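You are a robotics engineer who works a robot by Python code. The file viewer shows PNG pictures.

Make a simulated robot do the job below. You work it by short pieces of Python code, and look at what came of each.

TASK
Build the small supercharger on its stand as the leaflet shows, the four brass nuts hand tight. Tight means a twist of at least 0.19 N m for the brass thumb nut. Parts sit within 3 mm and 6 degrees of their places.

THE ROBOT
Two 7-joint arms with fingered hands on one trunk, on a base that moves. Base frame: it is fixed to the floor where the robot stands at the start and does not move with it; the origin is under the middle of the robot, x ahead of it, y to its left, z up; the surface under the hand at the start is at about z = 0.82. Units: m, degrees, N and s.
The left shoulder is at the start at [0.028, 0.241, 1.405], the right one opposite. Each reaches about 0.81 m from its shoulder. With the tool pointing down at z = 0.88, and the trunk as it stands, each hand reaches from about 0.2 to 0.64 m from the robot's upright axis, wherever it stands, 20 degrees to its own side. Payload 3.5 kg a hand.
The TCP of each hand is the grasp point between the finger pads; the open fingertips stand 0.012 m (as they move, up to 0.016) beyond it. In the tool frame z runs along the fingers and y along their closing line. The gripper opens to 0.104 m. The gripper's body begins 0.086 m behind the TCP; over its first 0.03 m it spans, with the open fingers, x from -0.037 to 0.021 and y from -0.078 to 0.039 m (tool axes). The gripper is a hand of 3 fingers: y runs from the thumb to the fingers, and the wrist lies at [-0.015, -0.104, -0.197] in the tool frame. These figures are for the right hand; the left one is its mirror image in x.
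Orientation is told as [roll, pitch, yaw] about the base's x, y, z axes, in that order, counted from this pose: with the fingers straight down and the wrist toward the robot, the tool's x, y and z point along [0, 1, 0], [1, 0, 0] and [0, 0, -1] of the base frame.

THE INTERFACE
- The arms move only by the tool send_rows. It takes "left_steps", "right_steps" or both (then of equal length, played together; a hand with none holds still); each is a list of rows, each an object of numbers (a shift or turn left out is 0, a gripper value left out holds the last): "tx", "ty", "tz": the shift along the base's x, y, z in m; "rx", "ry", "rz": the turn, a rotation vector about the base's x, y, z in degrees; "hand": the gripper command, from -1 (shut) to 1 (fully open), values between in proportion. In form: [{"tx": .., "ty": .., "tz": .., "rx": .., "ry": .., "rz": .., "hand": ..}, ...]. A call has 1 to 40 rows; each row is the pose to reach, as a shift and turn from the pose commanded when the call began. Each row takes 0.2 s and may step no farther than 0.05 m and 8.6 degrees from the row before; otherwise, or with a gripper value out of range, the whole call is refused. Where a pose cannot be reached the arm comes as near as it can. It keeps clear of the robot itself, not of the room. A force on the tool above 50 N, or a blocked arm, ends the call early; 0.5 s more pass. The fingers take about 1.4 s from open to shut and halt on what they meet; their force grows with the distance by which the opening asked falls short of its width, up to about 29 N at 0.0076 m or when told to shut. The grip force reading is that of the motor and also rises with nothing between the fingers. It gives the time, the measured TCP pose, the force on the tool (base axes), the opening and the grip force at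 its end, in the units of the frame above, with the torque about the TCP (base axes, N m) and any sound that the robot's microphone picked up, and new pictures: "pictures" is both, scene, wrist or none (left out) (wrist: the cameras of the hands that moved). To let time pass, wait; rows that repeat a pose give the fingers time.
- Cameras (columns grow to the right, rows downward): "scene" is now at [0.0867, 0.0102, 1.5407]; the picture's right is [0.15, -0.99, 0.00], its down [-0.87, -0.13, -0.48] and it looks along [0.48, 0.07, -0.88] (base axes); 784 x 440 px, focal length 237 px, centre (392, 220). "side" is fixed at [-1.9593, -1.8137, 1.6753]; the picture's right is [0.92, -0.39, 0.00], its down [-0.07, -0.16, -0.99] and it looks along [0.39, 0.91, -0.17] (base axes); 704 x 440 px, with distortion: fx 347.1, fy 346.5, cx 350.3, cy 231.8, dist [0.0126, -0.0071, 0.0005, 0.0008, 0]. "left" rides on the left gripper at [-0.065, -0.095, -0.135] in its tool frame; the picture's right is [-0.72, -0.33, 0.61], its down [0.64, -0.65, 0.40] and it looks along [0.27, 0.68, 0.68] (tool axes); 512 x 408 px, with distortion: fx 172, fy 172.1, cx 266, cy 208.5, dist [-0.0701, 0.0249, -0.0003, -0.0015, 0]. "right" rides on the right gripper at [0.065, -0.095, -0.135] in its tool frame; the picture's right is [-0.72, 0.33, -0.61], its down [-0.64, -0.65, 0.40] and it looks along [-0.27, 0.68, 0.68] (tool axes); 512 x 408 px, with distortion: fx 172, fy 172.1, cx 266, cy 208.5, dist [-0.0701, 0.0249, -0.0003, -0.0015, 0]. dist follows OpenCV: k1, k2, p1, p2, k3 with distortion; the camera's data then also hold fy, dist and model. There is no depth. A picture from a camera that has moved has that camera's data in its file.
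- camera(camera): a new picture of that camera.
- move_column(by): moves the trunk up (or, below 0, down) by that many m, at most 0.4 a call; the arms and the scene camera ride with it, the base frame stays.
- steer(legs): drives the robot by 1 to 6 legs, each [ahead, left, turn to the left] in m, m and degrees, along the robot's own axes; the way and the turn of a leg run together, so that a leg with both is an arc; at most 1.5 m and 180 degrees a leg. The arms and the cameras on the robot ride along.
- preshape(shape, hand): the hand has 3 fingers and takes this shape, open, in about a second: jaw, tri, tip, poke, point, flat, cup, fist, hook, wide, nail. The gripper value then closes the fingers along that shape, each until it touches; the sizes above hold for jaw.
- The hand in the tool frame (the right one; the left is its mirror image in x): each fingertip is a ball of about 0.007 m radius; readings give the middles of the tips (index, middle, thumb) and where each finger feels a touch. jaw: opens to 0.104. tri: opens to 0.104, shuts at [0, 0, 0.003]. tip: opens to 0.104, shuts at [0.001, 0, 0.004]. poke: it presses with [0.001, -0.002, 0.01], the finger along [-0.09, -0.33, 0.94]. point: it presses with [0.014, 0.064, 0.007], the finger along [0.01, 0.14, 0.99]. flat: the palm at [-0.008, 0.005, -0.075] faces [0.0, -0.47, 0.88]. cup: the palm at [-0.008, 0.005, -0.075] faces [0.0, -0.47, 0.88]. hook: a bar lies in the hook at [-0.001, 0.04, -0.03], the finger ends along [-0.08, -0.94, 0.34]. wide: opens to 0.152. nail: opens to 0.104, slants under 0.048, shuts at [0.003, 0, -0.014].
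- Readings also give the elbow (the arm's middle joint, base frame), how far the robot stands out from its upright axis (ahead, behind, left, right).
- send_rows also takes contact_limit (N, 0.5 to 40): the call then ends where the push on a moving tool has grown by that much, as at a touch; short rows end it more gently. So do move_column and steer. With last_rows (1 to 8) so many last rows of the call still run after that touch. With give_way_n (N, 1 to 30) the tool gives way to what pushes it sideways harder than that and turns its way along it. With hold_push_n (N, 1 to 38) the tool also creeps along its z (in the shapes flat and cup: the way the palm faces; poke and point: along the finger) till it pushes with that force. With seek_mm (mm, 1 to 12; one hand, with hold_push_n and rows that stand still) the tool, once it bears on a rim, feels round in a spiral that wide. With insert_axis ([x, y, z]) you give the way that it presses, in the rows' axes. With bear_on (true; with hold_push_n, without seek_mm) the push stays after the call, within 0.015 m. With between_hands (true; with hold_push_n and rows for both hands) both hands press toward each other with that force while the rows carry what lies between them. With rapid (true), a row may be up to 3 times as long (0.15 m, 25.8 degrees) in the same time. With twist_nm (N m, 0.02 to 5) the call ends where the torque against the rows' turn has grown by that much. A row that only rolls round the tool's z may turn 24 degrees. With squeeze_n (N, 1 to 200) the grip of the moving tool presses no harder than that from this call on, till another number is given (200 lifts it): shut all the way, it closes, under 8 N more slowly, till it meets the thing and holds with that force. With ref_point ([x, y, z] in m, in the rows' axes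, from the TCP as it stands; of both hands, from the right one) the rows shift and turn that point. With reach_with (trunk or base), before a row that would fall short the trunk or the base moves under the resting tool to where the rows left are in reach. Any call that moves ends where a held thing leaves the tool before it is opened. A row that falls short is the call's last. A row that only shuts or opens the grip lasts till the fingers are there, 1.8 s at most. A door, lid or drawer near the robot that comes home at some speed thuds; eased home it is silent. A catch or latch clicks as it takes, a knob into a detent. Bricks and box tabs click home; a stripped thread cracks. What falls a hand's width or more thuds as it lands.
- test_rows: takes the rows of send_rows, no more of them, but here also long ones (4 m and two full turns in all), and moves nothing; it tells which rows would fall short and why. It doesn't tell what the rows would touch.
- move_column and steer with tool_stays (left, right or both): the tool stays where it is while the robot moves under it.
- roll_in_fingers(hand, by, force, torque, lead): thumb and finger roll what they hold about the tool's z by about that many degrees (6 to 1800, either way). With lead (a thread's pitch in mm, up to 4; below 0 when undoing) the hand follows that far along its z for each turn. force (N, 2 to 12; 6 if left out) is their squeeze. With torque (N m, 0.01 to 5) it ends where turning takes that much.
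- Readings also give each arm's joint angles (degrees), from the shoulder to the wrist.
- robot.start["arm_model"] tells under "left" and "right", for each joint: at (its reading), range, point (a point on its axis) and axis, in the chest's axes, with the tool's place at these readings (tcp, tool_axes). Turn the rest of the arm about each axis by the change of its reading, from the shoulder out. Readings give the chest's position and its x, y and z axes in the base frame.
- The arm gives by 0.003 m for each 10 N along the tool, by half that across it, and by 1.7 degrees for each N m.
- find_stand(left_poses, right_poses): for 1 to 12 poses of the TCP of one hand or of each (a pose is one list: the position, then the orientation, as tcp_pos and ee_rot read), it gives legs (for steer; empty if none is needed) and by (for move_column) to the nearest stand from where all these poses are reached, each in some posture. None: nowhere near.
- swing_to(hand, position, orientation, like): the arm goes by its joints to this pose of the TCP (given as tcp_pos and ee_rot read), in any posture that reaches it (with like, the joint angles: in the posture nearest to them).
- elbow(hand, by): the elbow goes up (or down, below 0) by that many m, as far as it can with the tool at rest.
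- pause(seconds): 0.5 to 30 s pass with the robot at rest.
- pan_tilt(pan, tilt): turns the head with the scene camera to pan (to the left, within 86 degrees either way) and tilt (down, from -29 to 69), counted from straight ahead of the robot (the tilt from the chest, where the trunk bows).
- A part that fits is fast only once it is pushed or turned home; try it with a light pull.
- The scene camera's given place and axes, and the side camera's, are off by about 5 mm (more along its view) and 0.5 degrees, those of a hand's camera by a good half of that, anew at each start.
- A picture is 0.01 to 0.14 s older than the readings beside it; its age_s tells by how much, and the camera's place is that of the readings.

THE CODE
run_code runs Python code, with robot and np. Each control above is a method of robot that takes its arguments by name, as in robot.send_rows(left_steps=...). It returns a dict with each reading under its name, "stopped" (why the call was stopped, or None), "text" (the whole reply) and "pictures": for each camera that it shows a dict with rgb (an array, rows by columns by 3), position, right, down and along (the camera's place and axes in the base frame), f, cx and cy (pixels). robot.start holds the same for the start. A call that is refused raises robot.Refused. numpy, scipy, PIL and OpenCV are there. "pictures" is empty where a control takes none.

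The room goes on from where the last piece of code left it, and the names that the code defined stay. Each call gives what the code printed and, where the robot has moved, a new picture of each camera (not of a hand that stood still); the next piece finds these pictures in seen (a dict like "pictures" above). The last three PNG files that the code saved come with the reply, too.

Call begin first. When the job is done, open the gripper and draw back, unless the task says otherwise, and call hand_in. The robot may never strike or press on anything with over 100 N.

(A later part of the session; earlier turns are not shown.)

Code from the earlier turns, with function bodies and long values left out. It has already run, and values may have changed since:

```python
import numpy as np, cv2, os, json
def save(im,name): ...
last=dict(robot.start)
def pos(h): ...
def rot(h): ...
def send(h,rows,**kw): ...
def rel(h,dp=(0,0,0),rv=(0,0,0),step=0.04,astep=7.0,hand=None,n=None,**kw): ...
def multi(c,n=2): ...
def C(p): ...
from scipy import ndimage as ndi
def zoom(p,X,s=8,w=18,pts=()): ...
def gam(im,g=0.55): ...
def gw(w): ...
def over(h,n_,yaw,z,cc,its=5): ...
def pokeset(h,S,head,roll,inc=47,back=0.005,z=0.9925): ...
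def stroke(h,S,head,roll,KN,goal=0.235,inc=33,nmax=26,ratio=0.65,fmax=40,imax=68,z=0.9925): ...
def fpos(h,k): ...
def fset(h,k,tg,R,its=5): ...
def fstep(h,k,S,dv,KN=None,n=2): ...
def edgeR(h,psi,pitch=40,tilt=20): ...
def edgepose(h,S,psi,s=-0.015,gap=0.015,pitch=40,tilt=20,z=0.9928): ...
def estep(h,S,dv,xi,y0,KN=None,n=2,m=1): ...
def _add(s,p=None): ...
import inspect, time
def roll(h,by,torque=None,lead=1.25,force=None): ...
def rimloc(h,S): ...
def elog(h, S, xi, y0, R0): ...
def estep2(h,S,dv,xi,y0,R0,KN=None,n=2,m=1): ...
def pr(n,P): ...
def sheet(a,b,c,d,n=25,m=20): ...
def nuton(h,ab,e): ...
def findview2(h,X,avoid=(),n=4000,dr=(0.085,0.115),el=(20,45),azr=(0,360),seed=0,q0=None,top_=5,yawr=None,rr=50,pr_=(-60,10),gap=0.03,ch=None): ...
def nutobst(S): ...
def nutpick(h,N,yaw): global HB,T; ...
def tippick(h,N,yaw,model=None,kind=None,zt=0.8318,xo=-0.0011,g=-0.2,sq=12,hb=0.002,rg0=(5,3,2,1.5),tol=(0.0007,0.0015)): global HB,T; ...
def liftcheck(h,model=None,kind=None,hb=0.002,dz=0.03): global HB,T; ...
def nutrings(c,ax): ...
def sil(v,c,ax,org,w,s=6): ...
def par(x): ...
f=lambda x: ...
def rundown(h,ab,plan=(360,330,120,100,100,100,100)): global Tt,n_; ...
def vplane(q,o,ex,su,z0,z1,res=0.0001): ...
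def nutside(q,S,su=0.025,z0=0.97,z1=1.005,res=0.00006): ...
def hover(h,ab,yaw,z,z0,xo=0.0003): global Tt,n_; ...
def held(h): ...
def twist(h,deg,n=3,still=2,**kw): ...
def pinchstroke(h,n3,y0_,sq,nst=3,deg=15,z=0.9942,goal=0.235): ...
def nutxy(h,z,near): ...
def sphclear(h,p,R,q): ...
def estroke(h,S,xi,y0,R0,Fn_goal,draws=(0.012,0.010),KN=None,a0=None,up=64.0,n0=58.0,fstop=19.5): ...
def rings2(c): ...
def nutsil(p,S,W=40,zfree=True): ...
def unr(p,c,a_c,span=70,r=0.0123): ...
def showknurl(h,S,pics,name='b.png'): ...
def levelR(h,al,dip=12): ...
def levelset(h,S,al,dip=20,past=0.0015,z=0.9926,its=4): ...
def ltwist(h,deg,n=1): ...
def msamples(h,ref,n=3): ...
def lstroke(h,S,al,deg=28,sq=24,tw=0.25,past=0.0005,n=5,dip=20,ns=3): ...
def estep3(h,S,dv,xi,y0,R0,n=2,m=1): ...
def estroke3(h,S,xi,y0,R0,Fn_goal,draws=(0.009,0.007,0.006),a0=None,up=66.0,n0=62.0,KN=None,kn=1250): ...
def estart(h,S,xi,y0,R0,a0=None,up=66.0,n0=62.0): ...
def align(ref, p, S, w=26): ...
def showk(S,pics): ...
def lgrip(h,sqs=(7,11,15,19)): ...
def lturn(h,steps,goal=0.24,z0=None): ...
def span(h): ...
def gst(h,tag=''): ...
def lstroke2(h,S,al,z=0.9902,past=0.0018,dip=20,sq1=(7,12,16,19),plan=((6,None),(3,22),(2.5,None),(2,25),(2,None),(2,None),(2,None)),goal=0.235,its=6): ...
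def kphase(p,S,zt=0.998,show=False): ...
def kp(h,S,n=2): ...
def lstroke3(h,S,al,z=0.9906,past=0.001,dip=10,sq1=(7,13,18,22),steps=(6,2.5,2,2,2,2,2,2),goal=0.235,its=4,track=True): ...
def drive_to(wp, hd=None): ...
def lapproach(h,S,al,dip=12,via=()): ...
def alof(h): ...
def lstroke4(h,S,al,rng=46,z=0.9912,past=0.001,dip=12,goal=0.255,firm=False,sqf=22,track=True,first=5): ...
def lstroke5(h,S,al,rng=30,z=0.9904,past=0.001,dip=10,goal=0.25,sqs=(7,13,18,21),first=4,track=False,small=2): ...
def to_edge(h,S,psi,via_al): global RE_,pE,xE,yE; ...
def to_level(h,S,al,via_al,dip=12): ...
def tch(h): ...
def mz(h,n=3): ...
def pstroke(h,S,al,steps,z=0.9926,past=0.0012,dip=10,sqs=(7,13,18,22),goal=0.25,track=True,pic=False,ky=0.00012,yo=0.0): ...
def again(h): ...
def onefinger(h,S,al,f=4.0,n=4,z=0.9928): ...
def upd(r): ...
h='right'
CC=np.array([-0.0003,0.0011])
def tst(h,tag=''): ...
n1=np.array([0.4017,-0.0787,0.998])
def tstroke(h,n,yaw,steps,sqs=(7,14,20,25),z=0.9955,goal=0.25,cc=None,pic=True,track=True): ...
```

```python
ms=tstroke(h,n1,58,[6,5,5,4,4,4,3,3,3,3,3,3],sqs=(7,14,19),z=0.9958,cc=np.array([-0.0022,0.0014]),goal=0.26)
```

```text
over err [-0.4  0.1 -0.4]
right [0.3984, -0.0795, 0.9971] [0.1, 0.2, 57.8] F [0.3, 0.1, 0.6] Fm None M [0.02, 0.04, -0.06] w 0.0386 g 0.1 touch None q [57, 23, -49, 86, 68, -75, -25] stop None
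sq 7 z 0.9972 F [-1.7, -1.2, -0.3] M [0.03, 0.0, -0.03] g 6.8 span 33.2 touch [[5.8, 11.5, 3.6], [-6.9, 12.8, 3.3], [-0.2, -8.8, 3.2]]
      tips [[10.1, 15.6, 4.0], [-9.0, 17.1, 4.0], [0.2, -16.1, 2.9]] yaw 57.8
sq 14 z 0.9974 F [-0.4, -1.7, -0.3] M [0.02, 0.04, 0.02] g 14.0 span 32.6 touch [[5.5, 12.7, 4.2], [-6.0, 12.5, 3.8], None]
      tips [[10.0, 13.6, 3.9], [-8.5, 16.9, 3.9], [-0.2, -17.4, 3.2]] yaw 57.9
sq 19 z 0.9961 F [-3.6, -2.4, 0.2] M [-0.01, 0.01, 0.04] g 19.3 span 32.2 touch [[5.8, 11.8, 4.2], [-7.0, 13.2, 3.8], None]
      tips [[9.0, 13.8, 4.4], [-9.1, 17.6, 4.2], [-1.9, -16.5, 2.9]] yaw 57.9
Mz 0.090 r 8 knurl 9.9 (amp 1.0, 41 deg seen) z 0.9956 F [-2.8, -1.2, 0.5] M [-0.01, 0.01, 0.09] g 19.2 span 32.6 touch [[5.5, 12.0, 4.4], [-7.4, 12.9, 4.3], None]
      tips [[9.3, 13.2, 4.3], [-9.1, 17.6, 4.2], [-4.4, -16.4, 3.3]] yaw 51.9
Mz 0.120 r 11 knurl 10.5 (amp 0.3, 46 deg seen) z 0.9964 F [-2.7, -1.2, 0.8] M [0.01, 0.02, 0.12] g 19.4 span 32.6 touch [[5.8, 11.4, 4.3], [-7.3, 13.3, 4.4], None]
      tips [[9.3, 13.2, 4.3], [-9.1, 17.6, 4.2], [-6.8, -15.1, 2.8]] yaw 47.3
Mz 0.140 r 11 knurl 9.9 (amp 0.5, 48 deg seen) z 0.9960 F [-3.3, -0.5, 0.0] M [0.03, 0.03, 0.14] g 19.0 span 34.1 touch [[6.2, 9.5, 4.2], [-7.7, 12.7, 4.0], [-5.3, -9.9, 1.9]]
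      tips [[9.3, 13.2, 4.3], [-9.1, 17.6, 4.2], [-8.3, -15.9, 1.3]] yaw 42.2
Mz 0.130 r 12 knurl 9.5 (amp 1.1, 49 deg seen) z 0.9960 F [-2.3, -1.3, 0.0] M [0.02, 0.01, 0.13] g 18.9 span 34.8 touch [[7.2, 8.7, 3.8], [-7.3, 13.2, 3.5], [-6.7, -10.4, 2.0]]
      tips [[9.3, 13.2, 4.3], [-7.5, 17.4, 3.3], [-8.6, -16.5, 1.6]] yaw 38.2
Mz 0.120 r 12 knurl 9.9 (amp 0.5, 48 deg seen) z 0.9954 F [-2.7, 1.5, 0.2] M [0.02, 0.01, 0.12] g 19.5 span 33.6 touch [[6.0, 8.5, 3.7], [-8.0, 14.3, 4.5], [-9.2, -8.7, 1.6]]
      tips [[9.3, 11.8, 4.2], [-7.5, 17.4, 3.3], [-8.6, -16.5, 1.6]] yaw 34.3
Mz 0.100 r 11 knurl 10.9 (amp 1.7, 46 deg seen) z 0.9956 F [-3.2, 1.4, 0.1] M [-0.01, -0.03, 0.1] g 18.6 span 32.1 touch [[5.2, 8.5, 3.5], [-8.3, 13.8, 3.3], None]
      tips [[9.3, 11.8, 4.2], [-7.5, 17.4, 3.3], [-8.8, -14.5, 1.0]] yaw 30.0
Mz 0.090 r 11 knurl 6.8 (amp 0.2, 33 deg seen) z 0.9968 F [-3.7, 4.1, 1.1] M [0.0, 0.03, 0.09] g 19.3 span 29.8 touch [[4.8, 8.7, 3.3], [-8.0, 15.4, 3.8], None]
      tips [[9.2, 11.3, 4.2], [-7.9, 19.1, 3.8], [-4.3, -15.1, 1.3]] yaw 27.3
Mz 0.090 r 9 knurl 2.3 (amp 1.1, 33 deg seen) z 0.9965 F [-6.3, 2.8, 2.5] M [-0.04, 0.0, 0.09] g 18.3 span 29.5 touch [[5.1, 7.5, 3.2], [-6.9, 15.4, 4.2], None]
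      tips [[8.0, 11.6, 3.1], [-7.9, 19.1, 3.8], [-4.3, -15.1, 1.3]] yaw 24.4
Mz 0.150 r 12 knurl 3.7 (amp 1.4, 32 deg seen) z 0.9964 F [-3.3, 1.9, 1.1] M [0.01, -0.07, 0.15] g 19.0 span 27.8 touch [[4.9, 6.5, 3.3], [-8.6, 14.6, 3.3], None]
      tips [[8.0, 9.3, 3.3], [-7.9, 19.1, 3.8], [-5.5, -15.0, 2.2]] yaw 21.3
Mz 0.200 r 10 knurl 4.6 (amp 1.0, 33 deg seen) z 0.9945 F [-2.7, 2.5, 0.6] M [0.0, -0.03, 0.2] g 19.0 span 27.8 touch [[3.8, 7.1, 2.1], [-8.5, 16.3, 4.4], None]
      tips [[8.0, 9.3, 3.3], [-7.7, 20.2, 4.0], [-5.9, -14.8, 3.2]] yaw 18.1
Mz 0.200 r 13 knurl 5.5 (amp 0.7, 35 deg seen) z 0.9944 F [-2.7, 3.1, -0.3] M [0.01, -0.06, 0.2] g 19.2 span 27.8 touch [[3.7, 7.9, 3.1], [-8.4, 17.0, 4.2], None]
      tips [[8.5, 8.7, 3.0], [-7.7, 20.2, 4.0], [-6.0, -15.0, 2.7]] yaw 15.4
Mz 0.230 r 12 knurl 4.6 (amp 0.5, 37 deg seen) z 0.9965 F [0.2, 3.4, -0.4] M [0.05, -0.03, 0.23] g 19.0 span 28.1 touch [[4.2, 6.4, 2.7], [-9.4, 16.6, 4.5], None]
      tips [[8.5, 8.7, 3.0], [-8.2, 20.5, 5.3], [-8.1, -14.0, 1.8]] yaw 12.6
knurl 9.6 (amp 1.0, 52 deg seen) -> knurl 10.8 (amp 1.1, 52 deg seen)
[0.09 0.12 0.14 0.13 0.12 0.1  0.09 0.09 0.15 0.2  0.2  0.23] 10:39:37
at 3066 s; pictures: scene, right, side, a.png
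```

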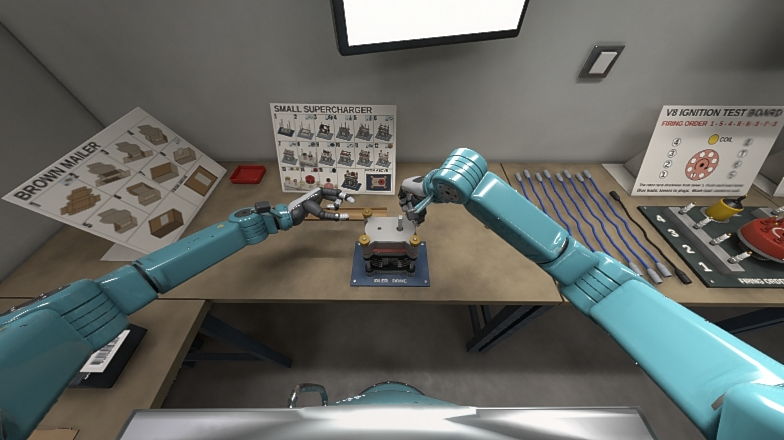

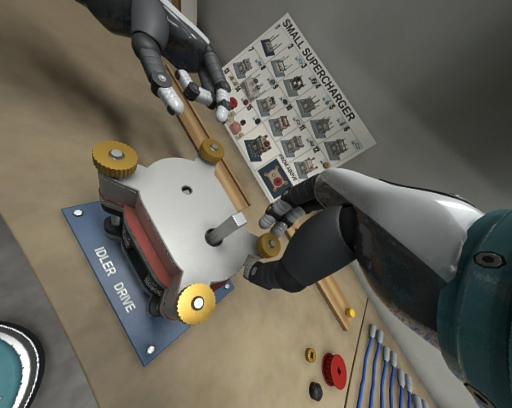

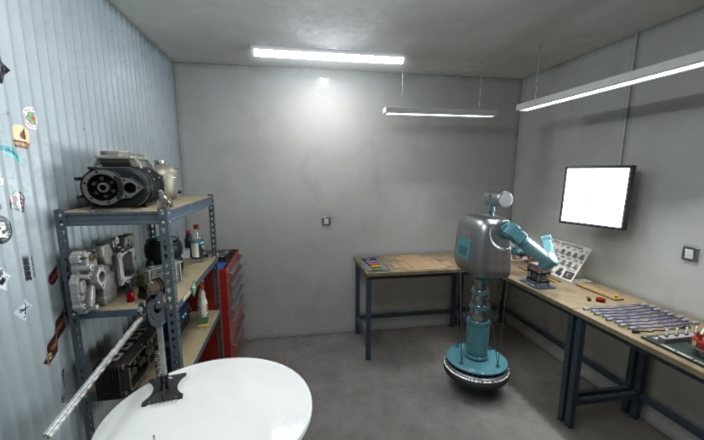

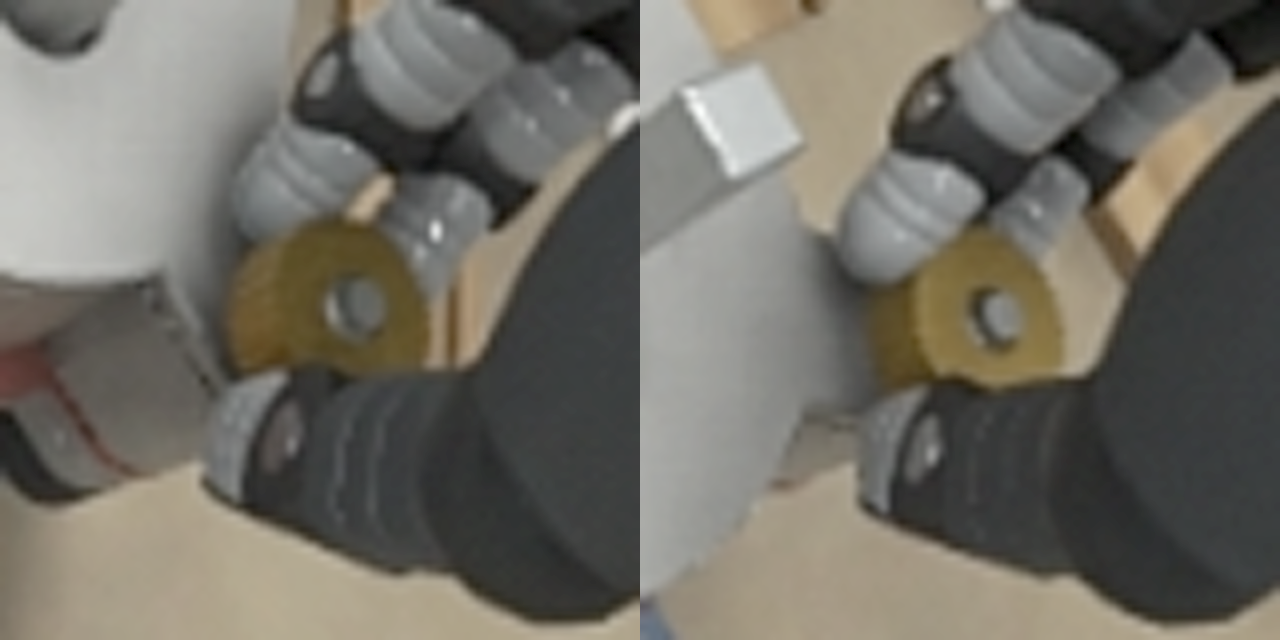

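```python
send(h,[{'hand':gw(0.042)}]*2)
ms=tstroke(h,n1,58,[6,6,6,5,5,4,4,4,4,3,3,3,3,3,3],sqs=(7,14,20),z=0.9955,cc=np.array([-0.004,0.002]),goal=0.265,track=False)
send(h,[{'hand':gw(0.042)}]*2);rel(h,rv=[0,0,35-last[h+'_ee_rot'][2]],astep=15);over(h,n1,35,0.9957,CC,its=3);print([kp(h,n1,3) for i in range(2)])
```

```text
over err [-0.3  0.1  0.2]
right [0.3961, -0.0782, 0.9952] [-0.1, -0.1, 58.1] F [-0.3, -0.3, 0.2] Fm None M [-0.01, 0.0, -0.02] w 0.0423 g 0.1 touch None q [57, 24, -50, 87, 69, -73, -25] stop None
sq 7 z 0.9968 F [-2.0, 1.1, 2.9] M [0.01, -0.02, -0.02] g 0.0 span 28.9 touch []
      tips [[9.9, 11.5, 3.2], [-9.8, 18.1, 4.7], [1.5, -16.2, 3.1]] yaw 58.1
sq 14 z 0.9993 F [-0.6, 3.0, 7.4] M [-0.01, -0.02, -0.08] g 0.1 span 25.0 touch [[5.7, 5.0, 4.8], None, None]
      tips [[9.4, 7.2, 5.2], [-7.7, 17.3, 8.1], [2.6, -16.9, 5.8]] yaw 58.2
knurl 5.9 (amp 2.3, 52 deg seen) -> knurl 0.1 (amp 2.6, 51 deg seen)
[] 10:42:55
over err [ 0.4 -0.4 -0.6]
right [0.4001, -0.0792, 0.9959] [-0.1, -0.2, 35.0] F [-0.2, 0.0, 0.1] Fm None M [0.02, -0.02, 0.03] w 0.0429 g 0.0 touch None q [54, 24, -51, 97, 51, -73, 5] stop None
['knurl 10.5 (amp 1.2, 52 deg seen)', 'knurl 9.8 (amp 1.2, 52 deg seen)']
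at 3079 s; pictures: scene, right, side, a.png
```

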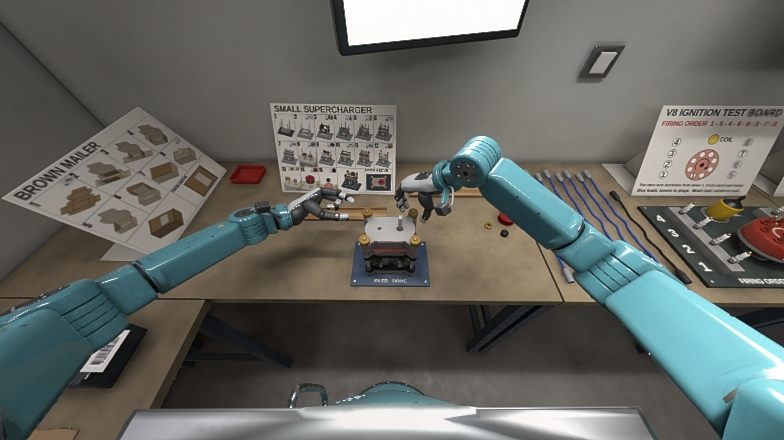

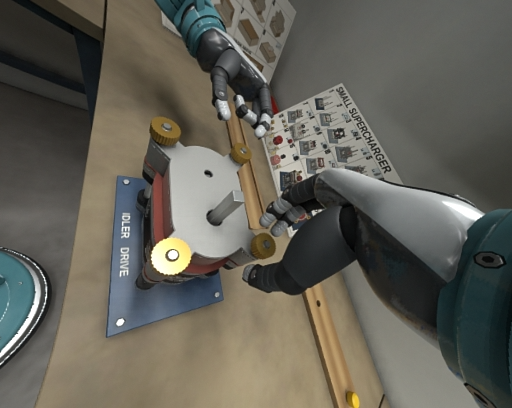

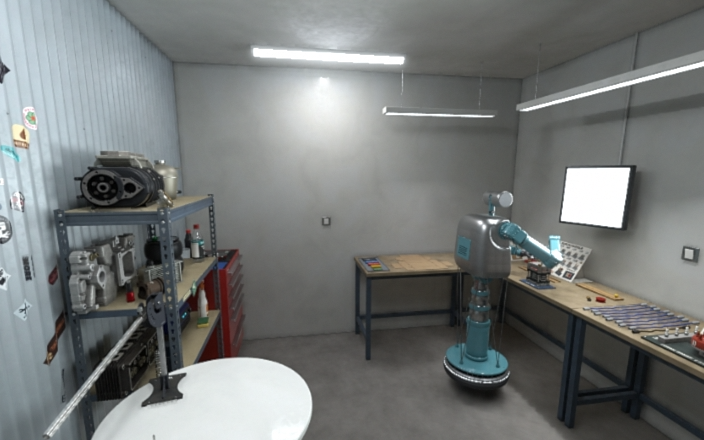

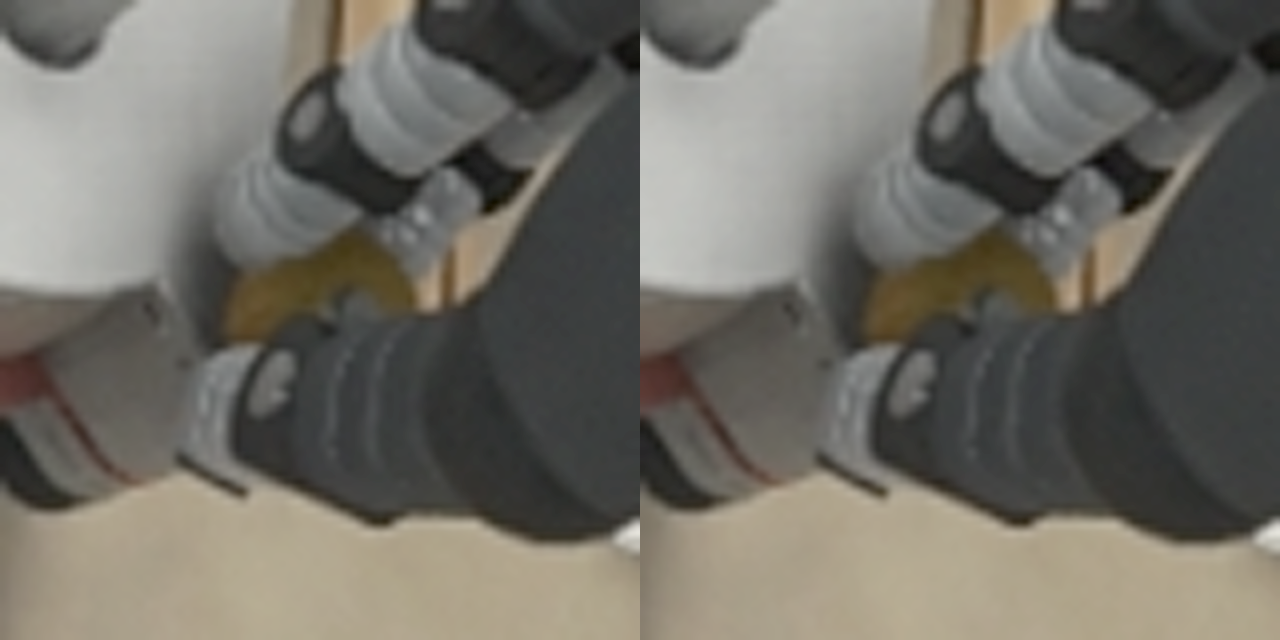

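```python
ms=tstroke(h,n1,58,[6,6,6,5,5,4,4,4,4,3,3,3,3,3,3],sqs=(7,14,20),z=0.9958,cc=np.array([-0.0020,0.0014]),goal=0.265,track=False)
send(h,[{'hand':gw(0.042)}]*2);rel(h,rv=[0,0,35-last[h+'_ee_rot'][2]],astep=15);over(h,n1,35,0.9957,CC,its=3);print([kp(h,n1,3) for i in range(2)])
```

```text
over err [ 0.6  1.1 -0.3]
right [0.3981, -0.0799, 0.9967] [0.3, 0.1, 58.1] F [-1.0, -0.7, -0.3] Fm None M [0.01, 0.0, 0.02] w 0.0429 g 0.1 touch None q [58, 24, -51, 86, 70, -73, -25] stop None
sq 7 z 1.0017 F [-2.5, 0.3, 12.5] M [0.01, 0.03, -0.03] g 4.8 span 31.6 touch []
      tips [[9.0, 14.8, 3.9], [-9.2, 17.3, 4.4], [2.6, -16.1, 3.5]] yaw 58.0
knurl 10.5 (amp 1.1, 52 deg seen) -> knurl 8.1 (amp 1.3, 52 deg seen)
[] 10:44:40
over err [ 0.2  0.  -0.2]
right [0.4, -0.0788, 0.9956] [0.3, 0.0, 34.6] F [0.1, -0.4, -0.3] Fm None M [0.01, 0.01, -0.01] w 0.0427 g 0.0 touch None q [54, 25, -51, 97, 51, -73, 6] stop None
['knurl 7.3 (amp 1.2, 52 deg seen)', 'knurl 7.6 (amp 1.2, 52 deg seen)']
at 3089 s; pictures: scene, side, a.png
```

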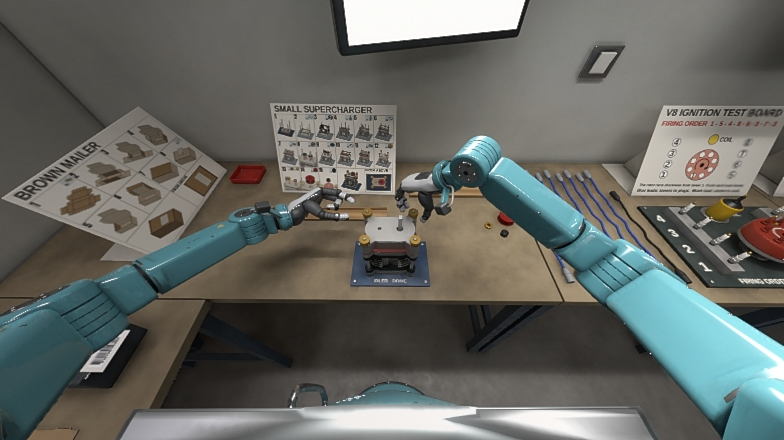

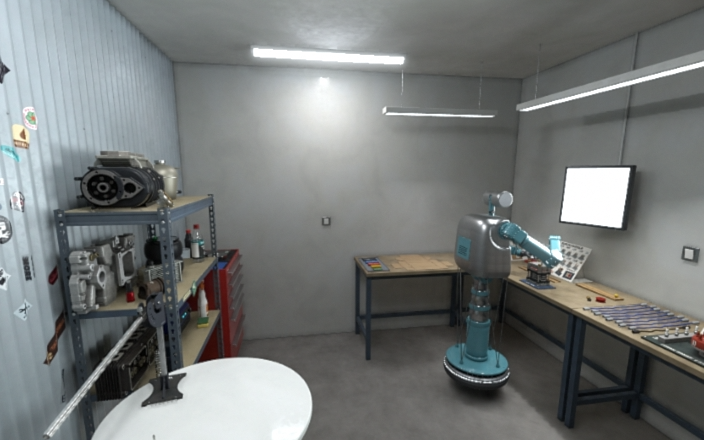

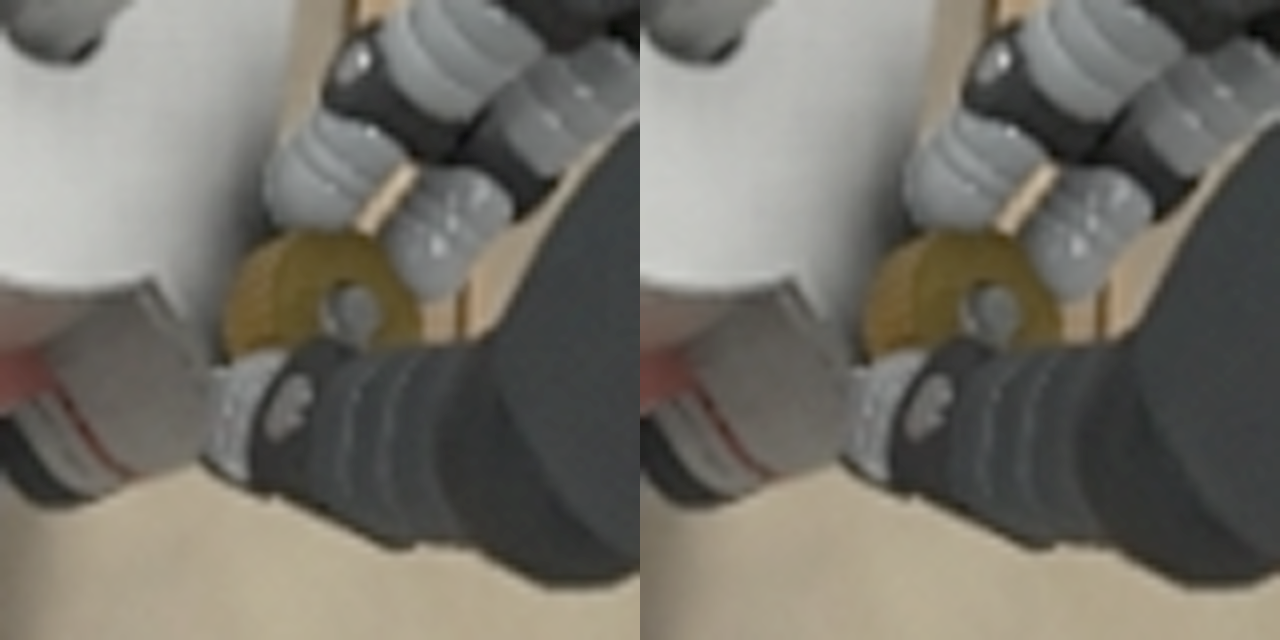

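```python
def tset(h,n,yaw,z=0.9955,cc=(-0.002,0.0014)):
    d=yaw-last[h+'_ee_rot'][2]
    if abs(d)>1: rel(h,rv=[0,0,d],astep=15)
    over(h,n,yaw,z,np.array(cc),its=6)
def tturn(h,steps,cc=(-0.002,0.0014),goal=0.265):
    ms=[]
    for d in steps:
        F=np.array(last[h+'_wrist_force']);dp=np.clip(F*0.00012,-0.0006,0.0006)
        t0=time.time();s0=last['time']
        send(h,[{'rz':-float(d),'tx':float(dp[0]),'ty':float(dp[1])}],ref_point=[float(a) for a in rot(h)[:,:2]@np.array(cc)])
        F=np.array(last[h+'_wrist_force']);r=n1-pos(h);m=last[h+'_moment'][2]-(r[0]*F[1]-r[1]*F[0])
        ms.append(m);tst(h,'Mnut %.3f r %.0f'%(m,(time.time()-t0)/(last['time']-s0)))
        if tbad(h) or (len(ms)>2 and np.mean(ms[-3:])>goal) or ms[-1]>goal+0.1: break
    print(np.round(ms,3));return ms
def tbad(h): return last[h+'_width']<0.012 or np.linalg.norm(last[h+'_wrist_force'])>14 or last['stopped'] or abs(last[h+'_fingertips'][2][0])>0.0115 or pos(h)[2]>0.9995
tset(h,n1,58)
send(h,[{'hand':gw(0.027)}]*2,squeeze_n=21)
for w in (0.021,0.018,0.015):
    t0=time.time();s0=last['time'];send(h,[{'hand':gw(w)}]*2);tst(h,'w %.3f r %.0f'%(w,(time.time()-t0)/(last['time']-s0)))
    if tbad(h): break
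if not tbad(h): ms=tturn(h,[6,6,6,5,5,4,4,4,4,3,3,3,3,3,3])
send(h,[{'hand':gw(0.042)}]*2);rel(h,rv=[0,0,35-last[h+'_ee_rot'][2]],astep=15);over(h,n1,35,0.9957,CC,its=3);print([kp(h,n1,3) for i in range(2)])
```

```text
over err [-0.4 -0.3  0.4]
right [0.3989, -0.0786, 0.9956] [0.1, 0.0, 58.3] F [0.5, 0.0, 0.1] Fm None M [0.0, 0.02, 0.0] w 0.0427 g 0.0 touch None q [58, 24, -52, 86, 70, -73, -25] stop None
w 0.021 r 9 z 0.9955 F [0.9, 0.6, -0.1] M [0.02, 0.01, 0.0] g 0.1 span 38.0 touch []
      tips [[8.2, 17.7, 4.3], [-9.1, 18.6, 3.8], [0.2, -19.3, 1.6]] yaw 58.1
w 0.018 r 16 z 0.9964 F [-0.1, 1.1, 2.9] M [0.0, -0.02, -0.02] g 5.9 span 32.2 touch [[5.9, 10.3, 4.2], None, None]
      tips [[8.9, 15.1, 3.2], [-8.0, 18.4, 3.9], [0.9, -16.1, 3.0]] yaw 58.0
w 0.015 r 14 z 0.9960 F [0.6, 1.2, 2.6] M [0.0, -0.02, -0.03] g 11.8 span 32.3 touch [[5.7, 9.6, 3.6], None, None]
      tips [[9.1, 15.1, 4.6], [-8.5, 18.5, 3.5], [0.9, -16.1, 3.0]] yaw 58.1
Mnut 0.017 r 9 z 0.9959 F [-0.7, 2.6, 2.7] M [0.06, -0.03, 0.02] g 9.0 span 31.4 touch [[5.8, 9.9, 4.6], None, None]
      tips [[9.2, 14.2, 3.9], [-7.8, 17.4, 5.5], [0.9, -16.1, 3.0]] yaw 52.3
Mnut 0.020 r 13 z 0.9988 F [-3.0, 0.8, 5.2] M [0.0, 0.0, 0.02] g 8.8 span 29.6 touch [[6.1, 10.5, 3.7], None, None]
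      tips [[8.5, 12.5, 2.8], [-8.7, 18.1, 4.3], [0.9, -16.1, 3.0]] yaw 46.3
Mnut -0.003 r 13 z 0.9984 F [2.4, 0.8, 2.4] M [0.02, -0.02, 0.0] g 8.9 span 34.6 touch [[4.1, 11.4, 4.0], None, None]
      tips [[10.8, 14.9, 3.9], [-8.7, 18.1, 4.3], [-0.5, -17.8, 3.2]] yaw 40.2
Mnut 0.091 r 14 z 0.9972 F [-0.3, -0.7, 2.3] M [-0.06, -0.02, 0.09] g 7.3 span 33.8 touch [[4.9, 12.3, 3.8], None, None]
      tips [[10.8, 14.9, 3.9], [-8.9, 17.2, 3.6], [-0.7, -16.9, 3.0]] yaw 35.4
Mnut 0.022 r 14 z 0.9952 F [-0.6, -0.6, 2.8] M [-0.02, -0.02, 0.02] g 6.4 span 34.4 touch [[5.6, 11.9, 4.5], [-5.9, 10.9, 4.0], None]
      tips [[8.9, 14.8, 3.2], [-9.0, 14.5, 4.0], [-2.4, -17.7, 2.1]] yaw 30.2
Mnut 0.039 r 14 z 0.9954 F [-0.5, -2.1, 4.1] M [0.02, 0.04, 0.04] g 6.6 span 34.7 touch [[7.4, 11.1, 3.6], [-7.7, 10.3, 4.6], None]
      tips [[8.8, 15.2, 4.7], [-8.9, 13.7, 3.6], [-0.8, -18.1, 3.0]] yaw 26.1
Mnut 0.003 r 15 z 0.9956 F [2.9, -3.8, 0.9] M [0.0, -0.03, 0.0] g 4.5 span 34.3 touch [[6.9, 10.4, 4.3], None, None]
      tips [[8.8, 15.2, 4.7], [-8.3, 16.2, 4.2], [-2.1, -17.3, 2.7]] yaw 22.2
Mnut 0.038 r 14 z 0.9956 F [3.9, -1.7, -0.2] M [-0.01, -0.04, 0.03] g 2.1 span 35.1 touch [[6.2, 10.7, 4.1], None, None]
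      tips [[8.8, 15.2, 4.7], [-8.2, 16.4, 4.6], [-3.0, -17.8, 2.7]] yaw 18.2
Mnut 0.095 r 15 z 0.9956 F [3.4, -1.1, 0.9] M [0.0, -0.04, 0.09] g 3.4 span 35.8 touch [[6.7, 9.9, 3.7], None, None]
      tips [[9.3, 15.3, 4.0], [-9.7, 16.6, 5.1], [-3.8, -18.0, 3.0]] yaw 14.2
Mnut 0.034 r 14 z 0.9958 F [1.5, -2.9, 1.4] M [-0.01, -0.01, 0.03] g 5.4 span 35.2 touch [[5.7, 11.7, 4.2], None, None]
      tips [[8.6, 15.6, 3.5], [-8.5, 16.6, 3.8], [-2.3, -17.9, 3.1]] yaw 11.4
Mnut 0.018 r 12 z 0.9967 F [2.3, -2.1, 0.8] M [-0.01, -0.02, 0.01] g 1.1 span 35.5 touch [[7.0, 10.7, 3.3], [-5.0, 11.7, 3.9], None]
      tips [[7.8, 14.7, 3.7], [-8.8, 15.6, 4.1], [-2.3, -19.3, 3.1]] yaw 8.2
Mnut 0.045 r 11 z 0.9964 F [0.3, -2.0, 2.7] M [-0.02, -0.01, 0.04] g 1.6 span 34.9 touch [[6.9, 11.1, 4.0], [-5.0, 10.7, 3.9], None]
      tips [[8.7, 13.8, 4.4], [-8.8, 15.6, 4.1], [-2.3, -19.3, 3.1]] yaw 5.2
Mnut 0.066 r 12 z 0.9962 F [-0.5, -2.8, 1.1] M [-0.04, -0.02, 0.06] g 3.0 span 33.2 touch [[5.9, 11.3, 3.1], None, None]
      tips [[9.1, 11.9, 3.3], [-9.2, 16.3, 4.6], [-2.3, -19.3, 3.1]] yaw 2.1
Mnut 0.028 r 11 z 0.9942 F [-1.2, -1.9, 0.7] M [-0.01, 0.0, 0.03] g 0.4 span 35.4 touch [[6.5, 11.2, 3.9], None, None]
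      tips [[9.0, 14.2, 4.3], [-8.0, 15.7, 5.4], [-2.3, -19.3, 3.1]] yaw -1.0
Mnut 0.049 r 13 z 0.9944 F [-0.6, 0.3, 1.0] M [0.01, 0.03, 0.05] g 1.4 span 37.1 touch [[6.4, 11.1, 3.7], None, None]
      tips [[9.1, 16.0, 3.9], [-8.5, 15.6, 3.6], [-2.3, -19.3, 3.1]] yaw -3.8
[ 0.017  0.02  -0.003  0.091  0.022  0.039  0.003  0.038  0.095  0.034  0.018  0.045  0.066  0.028  0.049]
over err [-0.5 -0.9  0.1]
right [0.4012, -0.0781, 0.9954] [0.2, 0.0, 34.9] F [0.1, -0.1, 0.3] Fm None M [0.0, -0.01, -0.01] w 0.0408 g 0.1 touch None q [55, 25, -52, 96, 51, -72, 6] stop None
['knurl 9.5 (amp 1.6, 52 deg seen)', 'knurl 9.6 (amp 1.5, 52 deg seen)']
at 3108 s; pictures: scene, side
```

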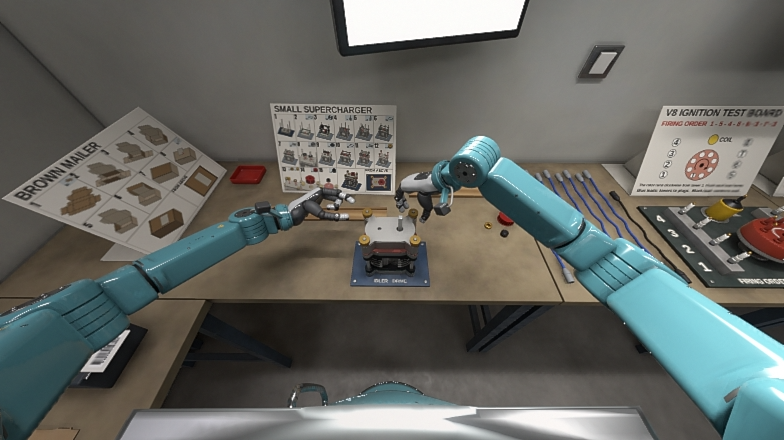

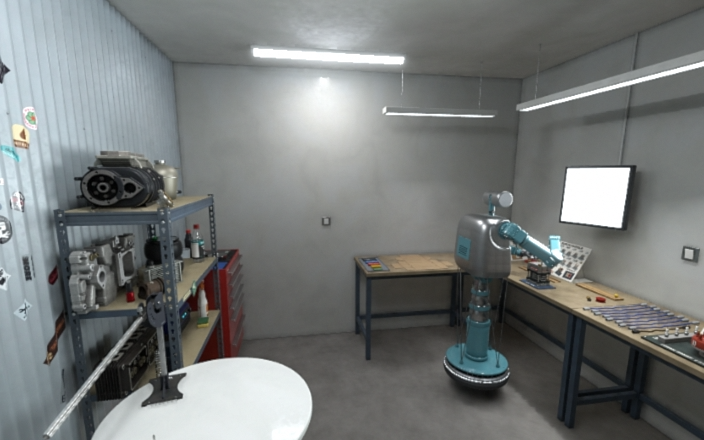

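```python
def tprobe(h,w=0.0185,n=2):
    send(h,[{'hand':gw(0.027)}]*2,squeeze_n=8);c=np.zeros(3)
    t0=time.time();s0=last['time'];send(h,[{'hand':gw(w)}]*2);r=(time.time()-t0)/(last['time']-s0)
    for i in range(n+1):
        t=last.get(h+'_touch') or [None]*3;c+=[a is not None for a in t]
        if i<n: send(h,[{}])
    tst(h,'probe r %.0f count %s'%(r,c));return c/(n+1)
done=False
for k,yw in enumerate((58,50,64,44)):
    tset(h,n1,yw,z=0.9955)
    c=tprobe(h)
    if c[0]>0.9 and c[1]>0.9:
        for sq in (14,20):
            send(h,[{'hand':-1}]*2,squeeze_n=sq);tst(h,'sq %d'%sq)
            if tbad(h): break
        if not tbad(h): ms=tturn(h,[6,6,6,5,5,4,4,4,4,3,3,3,3,3,3]);done=True
    send(h,[{'hand':gw(0.040)}]*2)
    if done: break
rel(h,rv=[0,0,35-last[h+'_ee_rot'][2]],astep=15);over(h,n1,35,0.9957,CC,its=3);print([kp(h,n1,3) for i in range(2)])
```

```text
over err [ 0.2  0.6 -0.3]
right [0.3985, -0.0799, 0.9966] [0.1, 0.1, 58.0] F [0.7, 0.7, -0.4] Fm None M [0.0, 0.01, 0.0] w 0.0408 g 0.0 touch None q [58, 24, -52, 87, 70, -72, -24] stop None
probe r 9 count [3. 1. 0.] z 0.9967 F [0.5, 0.4, 1.2] M [-0.03, 0.07, -0.01] g 3.6 span 33.7 touch [[5.9, 10.2, 4.4], [-6.9, 12.6, 3.9], None]
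      tips [[9.2, 16.0, 3.8], [-8.5, 18.4, 4.2], [1.1, -16.7, 3.5]] yaw 58.0
over err [-0.   0.1 -0.8]
right [0.3998, -0.0788, 0.9965] [0.3, 0.2, 49.7] F [0.4, 0.7, -0.1] Fm None M [-0.05, 0.02, 0.04] w 0.0413 g 0.1 touch None q [57, 25, -52, 90, 64, -71, -13] stop None
probe r 9 count [1. 1. 0.] z 0.9968 F [0.5, 0.7, -0.1] M [-0.03, 0.05, 0.0] g 0.4 span 35.3 touch []
      tips [[8.7, 17.5, 3.8], [-8.6, 16.3, 4.2], [-0.2, -16.7, 3.3]] yaw 49.7
over err [-0.3  1.2 -0.6]
right [0.398, -0.0812, 0.9955] [0.1, -0.2, 63.8] F [-0.6, -0.3, -0.6] Fm None M [0.02, 0.01, 0.0] w 0.041 g 0.0 touch None q [60, 23, -52, 83, 74, -74, -32] stop None
probe r 9 count [0. 0. 0.] z 0.9957 F [1.2, 1.1, 1.5] M [0.0, 0.0, -0.03] g 2.9 span 34.4 touch []
      tips [[8.6, 16.1, 4.2], [-8.0, 18.0, 3.8], [1.2, -17.5, 3.4]] yaw 63.8
over err [0.5 0.1 0.2]
right [0.3976, -0.0781, 0.995] [0.1, -0.2, 44.5] F [0.0, -0.3, 0.6] Fm None M [0.0, 0.0, -0.01] w 0.0413 g 0.1 touch None q [56, 26, -52, 93, 60, -71, -6] stop None
probe r 10 count [0. 1. 0.] z 0.9961 F [-0.8, -0.6, 2.2] M [-0.02, 0.1, 0.04] g 3.8 span 33.0 touch [None, [-7.0, 13.7, 4.2], None]
      tips [[10.4, 16.0, 4.2], [-9.1, 19.7, 4.4], [-0.3, -15.2, 3.0]] yaw 44.5
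over err [-0.1  0.1  0. ]
right [0.4007, -0.079, 0.9955] [0.1, 0.0, 35.3] F [0.5, -0.3, -0.5] Fm None M [0.01, -0.02, 0.0] w 0.0417 g 0.0 touch None q [55, 25, -53, 96, 52, -72, 6] stop None
['knurl 9.1 (amp 1.1, 52 deg seen)', 'knurl 8.7 (amp 1.1, 52 deg seen)']
at 3142 s; pictures: scene, side
```

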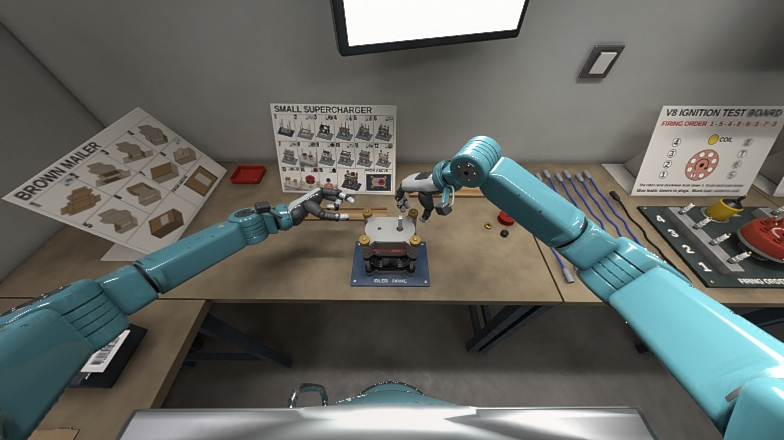

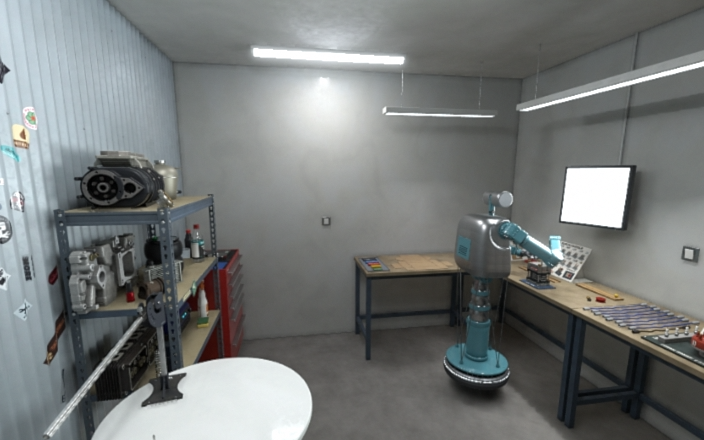

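```python
def frames(cams,n):
    out={c:[] for c in cams}
    for i in range(n):
        for c in cams:
            r=robot.camera(camera=c);out[c].append(r['pictures'][c])
    return out
rel('left',rot('left')[:,2]*0.01)
F0=frames(['left','right'],6)
c=tprobe(h)
F1=frames(['left','right'],8)
send(h,[{'hand':gw(0.040)}]*2)
def sdimg(fs):
    A=np.array([f['rgb'].astype(float).mean(2) for f in fs]);A/=A.mean((1,2),keepdims=True)/A.mean()
    A=np.array([ndi.gaussian_filter(a,0.8) for a in A]);return A.std(0)
ims=[]
for cam,(y0,y1,x0,x1) in (('left',(200,408,200,408)),('right',(130,338,110,318))):
    row=[F1[cam][0]['rgb'][y0:y1,x0:x1]]
    for F_ in (F0,F1): row.append(np.repeat(np.clip(sdimg(F_[cam])[y0:y1,x0:x1]*25,0,255).astype(np.uint8)[...,None],3,2))
    ims.append(np.hstack(row))
save(cv2.resize(np.vstack(ims),None,fx=3,fy=3,interpolation=cv2.INTER_CUBIC),'a.png')
```

```text
probe r 10 count [0. 0. 0.] z 0.9953 F [-0.2, 0.0, 2.0] M [0.04, -0.01, 0.0] g 2.6 span 36.9 touch []
      tips [[9.2, 17.5, 4.7], [-8.5, 16.9, 3.7], [0.6, -18.4, 3.3]] yaw 35.2
at 3148 s; pictures: scene, left, side, a.png
```

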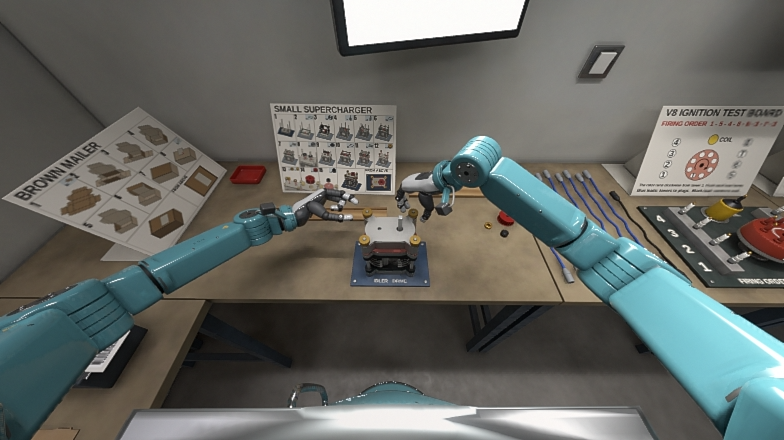

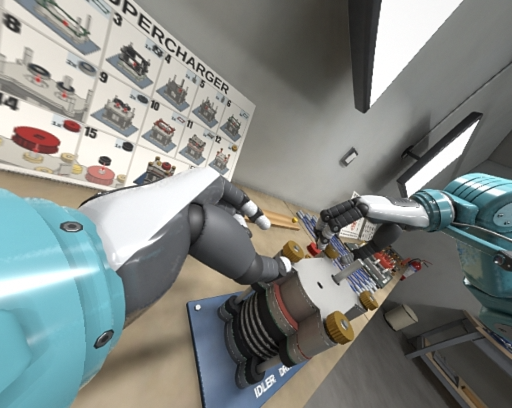

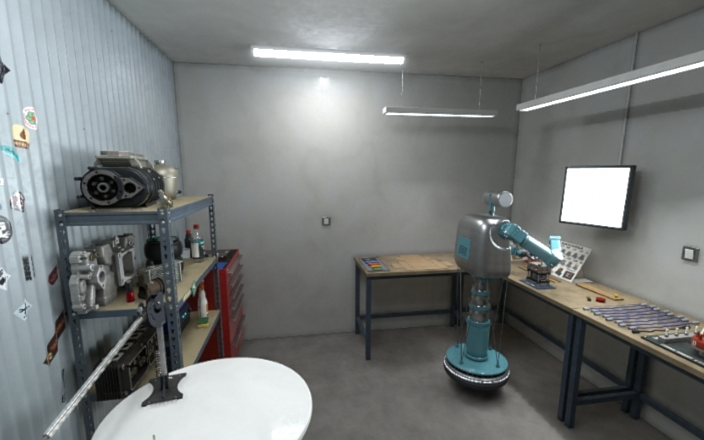

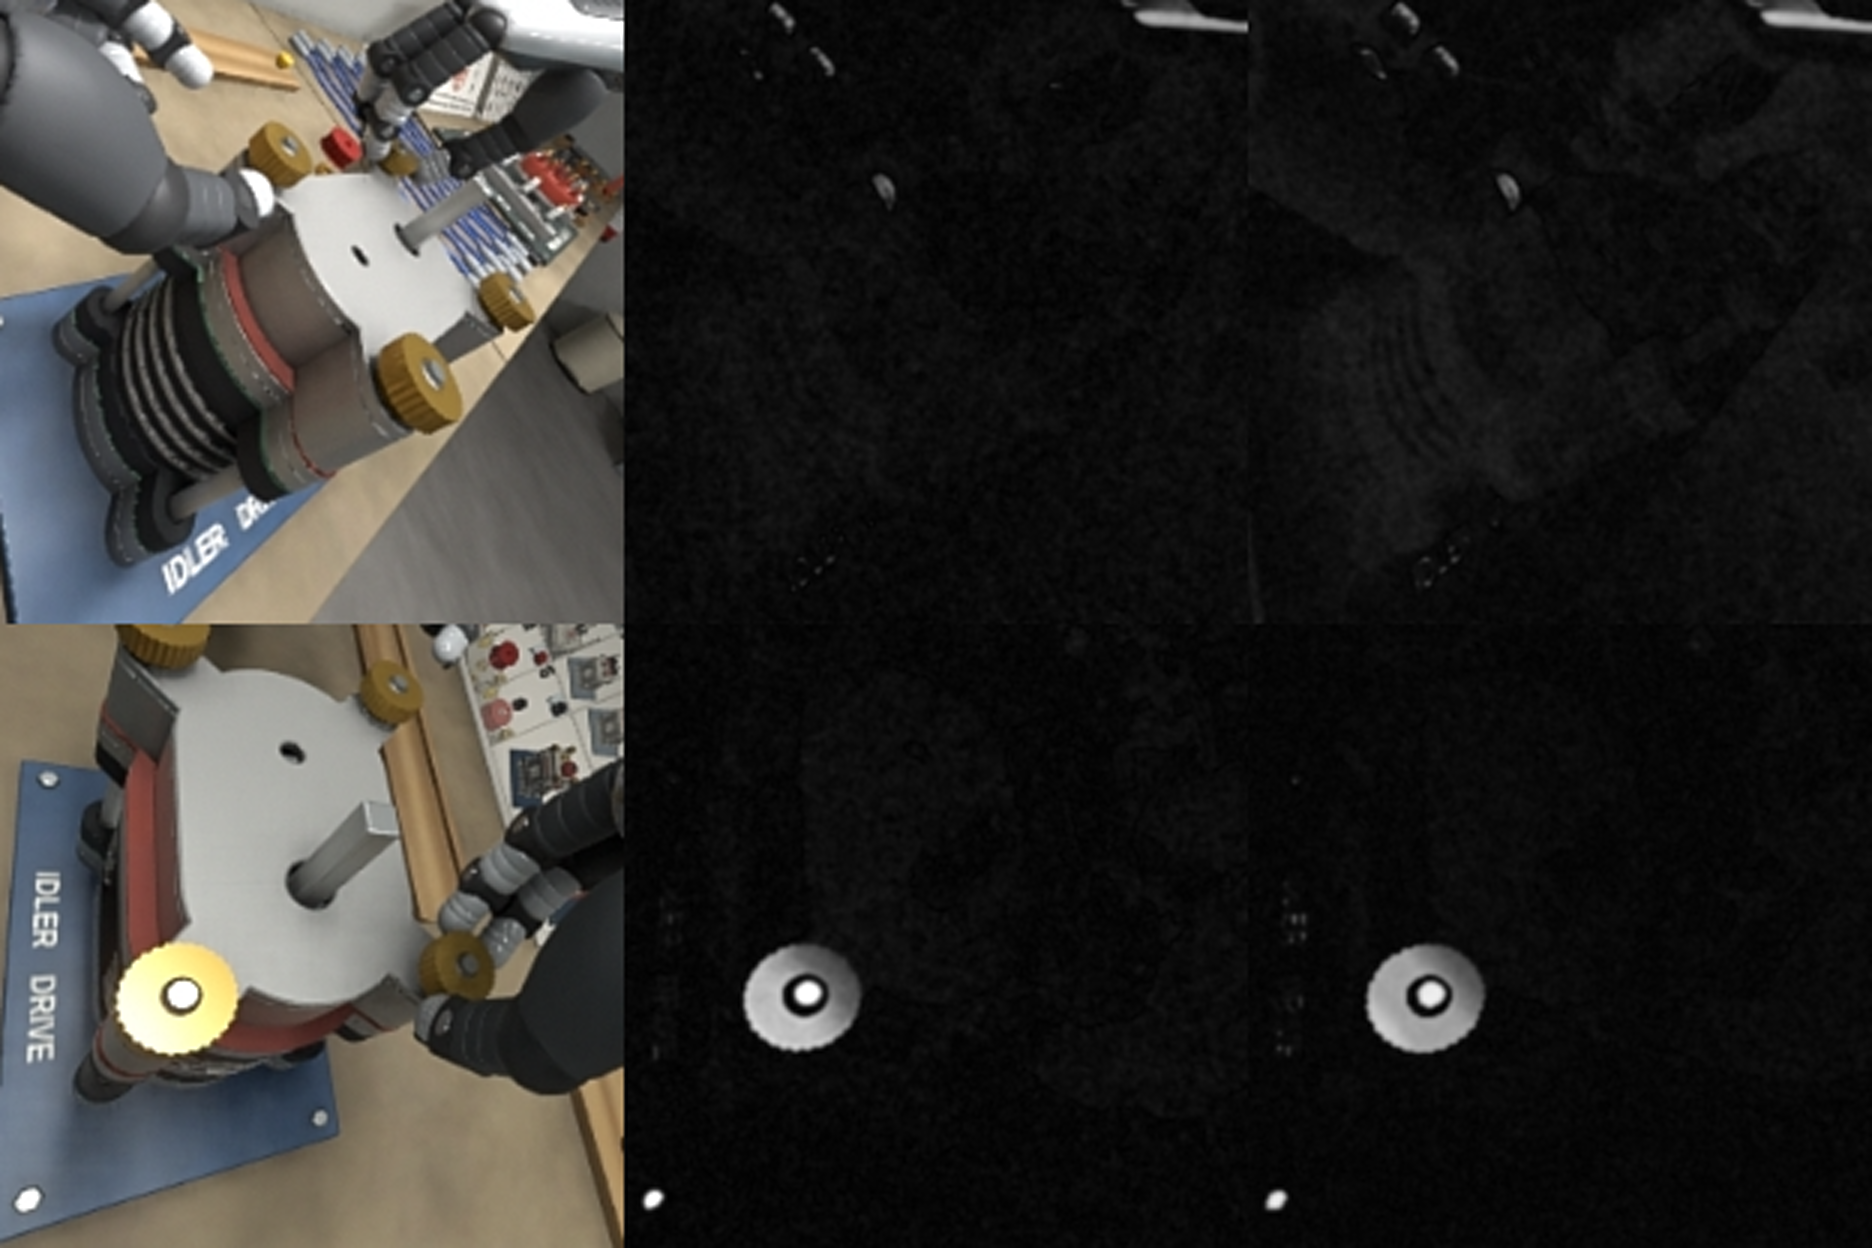

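```python
def frames(cams,n):
    out={c:[] for c in cams};T=[]
    for i in range(n):
        send(h,[{}]);T.append(''.join('-x'[a is not None] for a in (last.get(h+'_touch') or [None]*3)))
        for c in cams:
            r=robot.camera(camera=c);out[c].append(r['pictures'][c])
    print(T);return out
c=tprobe(h,n=0)
F1=frames(['left','right'],8)
send(h,[{'hand':gw(0.040)}]*2)
ims=[]
for cam,(y0,y1,x0,x1) in (('left',(200,408,200,408)),('right',(130,338,110,318))):
    row=[F1[cam][0]['rgb'][y0:y1,x0:x1]]
    for F_ in (F1,): row.append(np.repeat(np.clip(sdimg(F_[cam])[y0:y1,x0:x1]*25,0,255).astype(np.uint8)[...,None],3,2))
    ims.append(np.hstack(row))
save(cv2.resize(np.vstack(ims),None,fx=3,fy=3,interpolation=cv2.INTER_CUBIC),'a.png')
```

```text
probe r 8 count [0. 0. 0.] z 0.9954 F [-0.5, 0.7, 0.4] M [0.03, -0.03, -0.03] g 0.1 span 37.0 touch []
      tips [[9.0, 18.0, 4.6], [-8.6, 17.2, 4.4], [0.8, -18.0, 2.3]] yaw 35.2
['---', '---', '---', '---', '---', '---', '---', '---']
at 3158 s; pictures: scene, right, side, a.png
```

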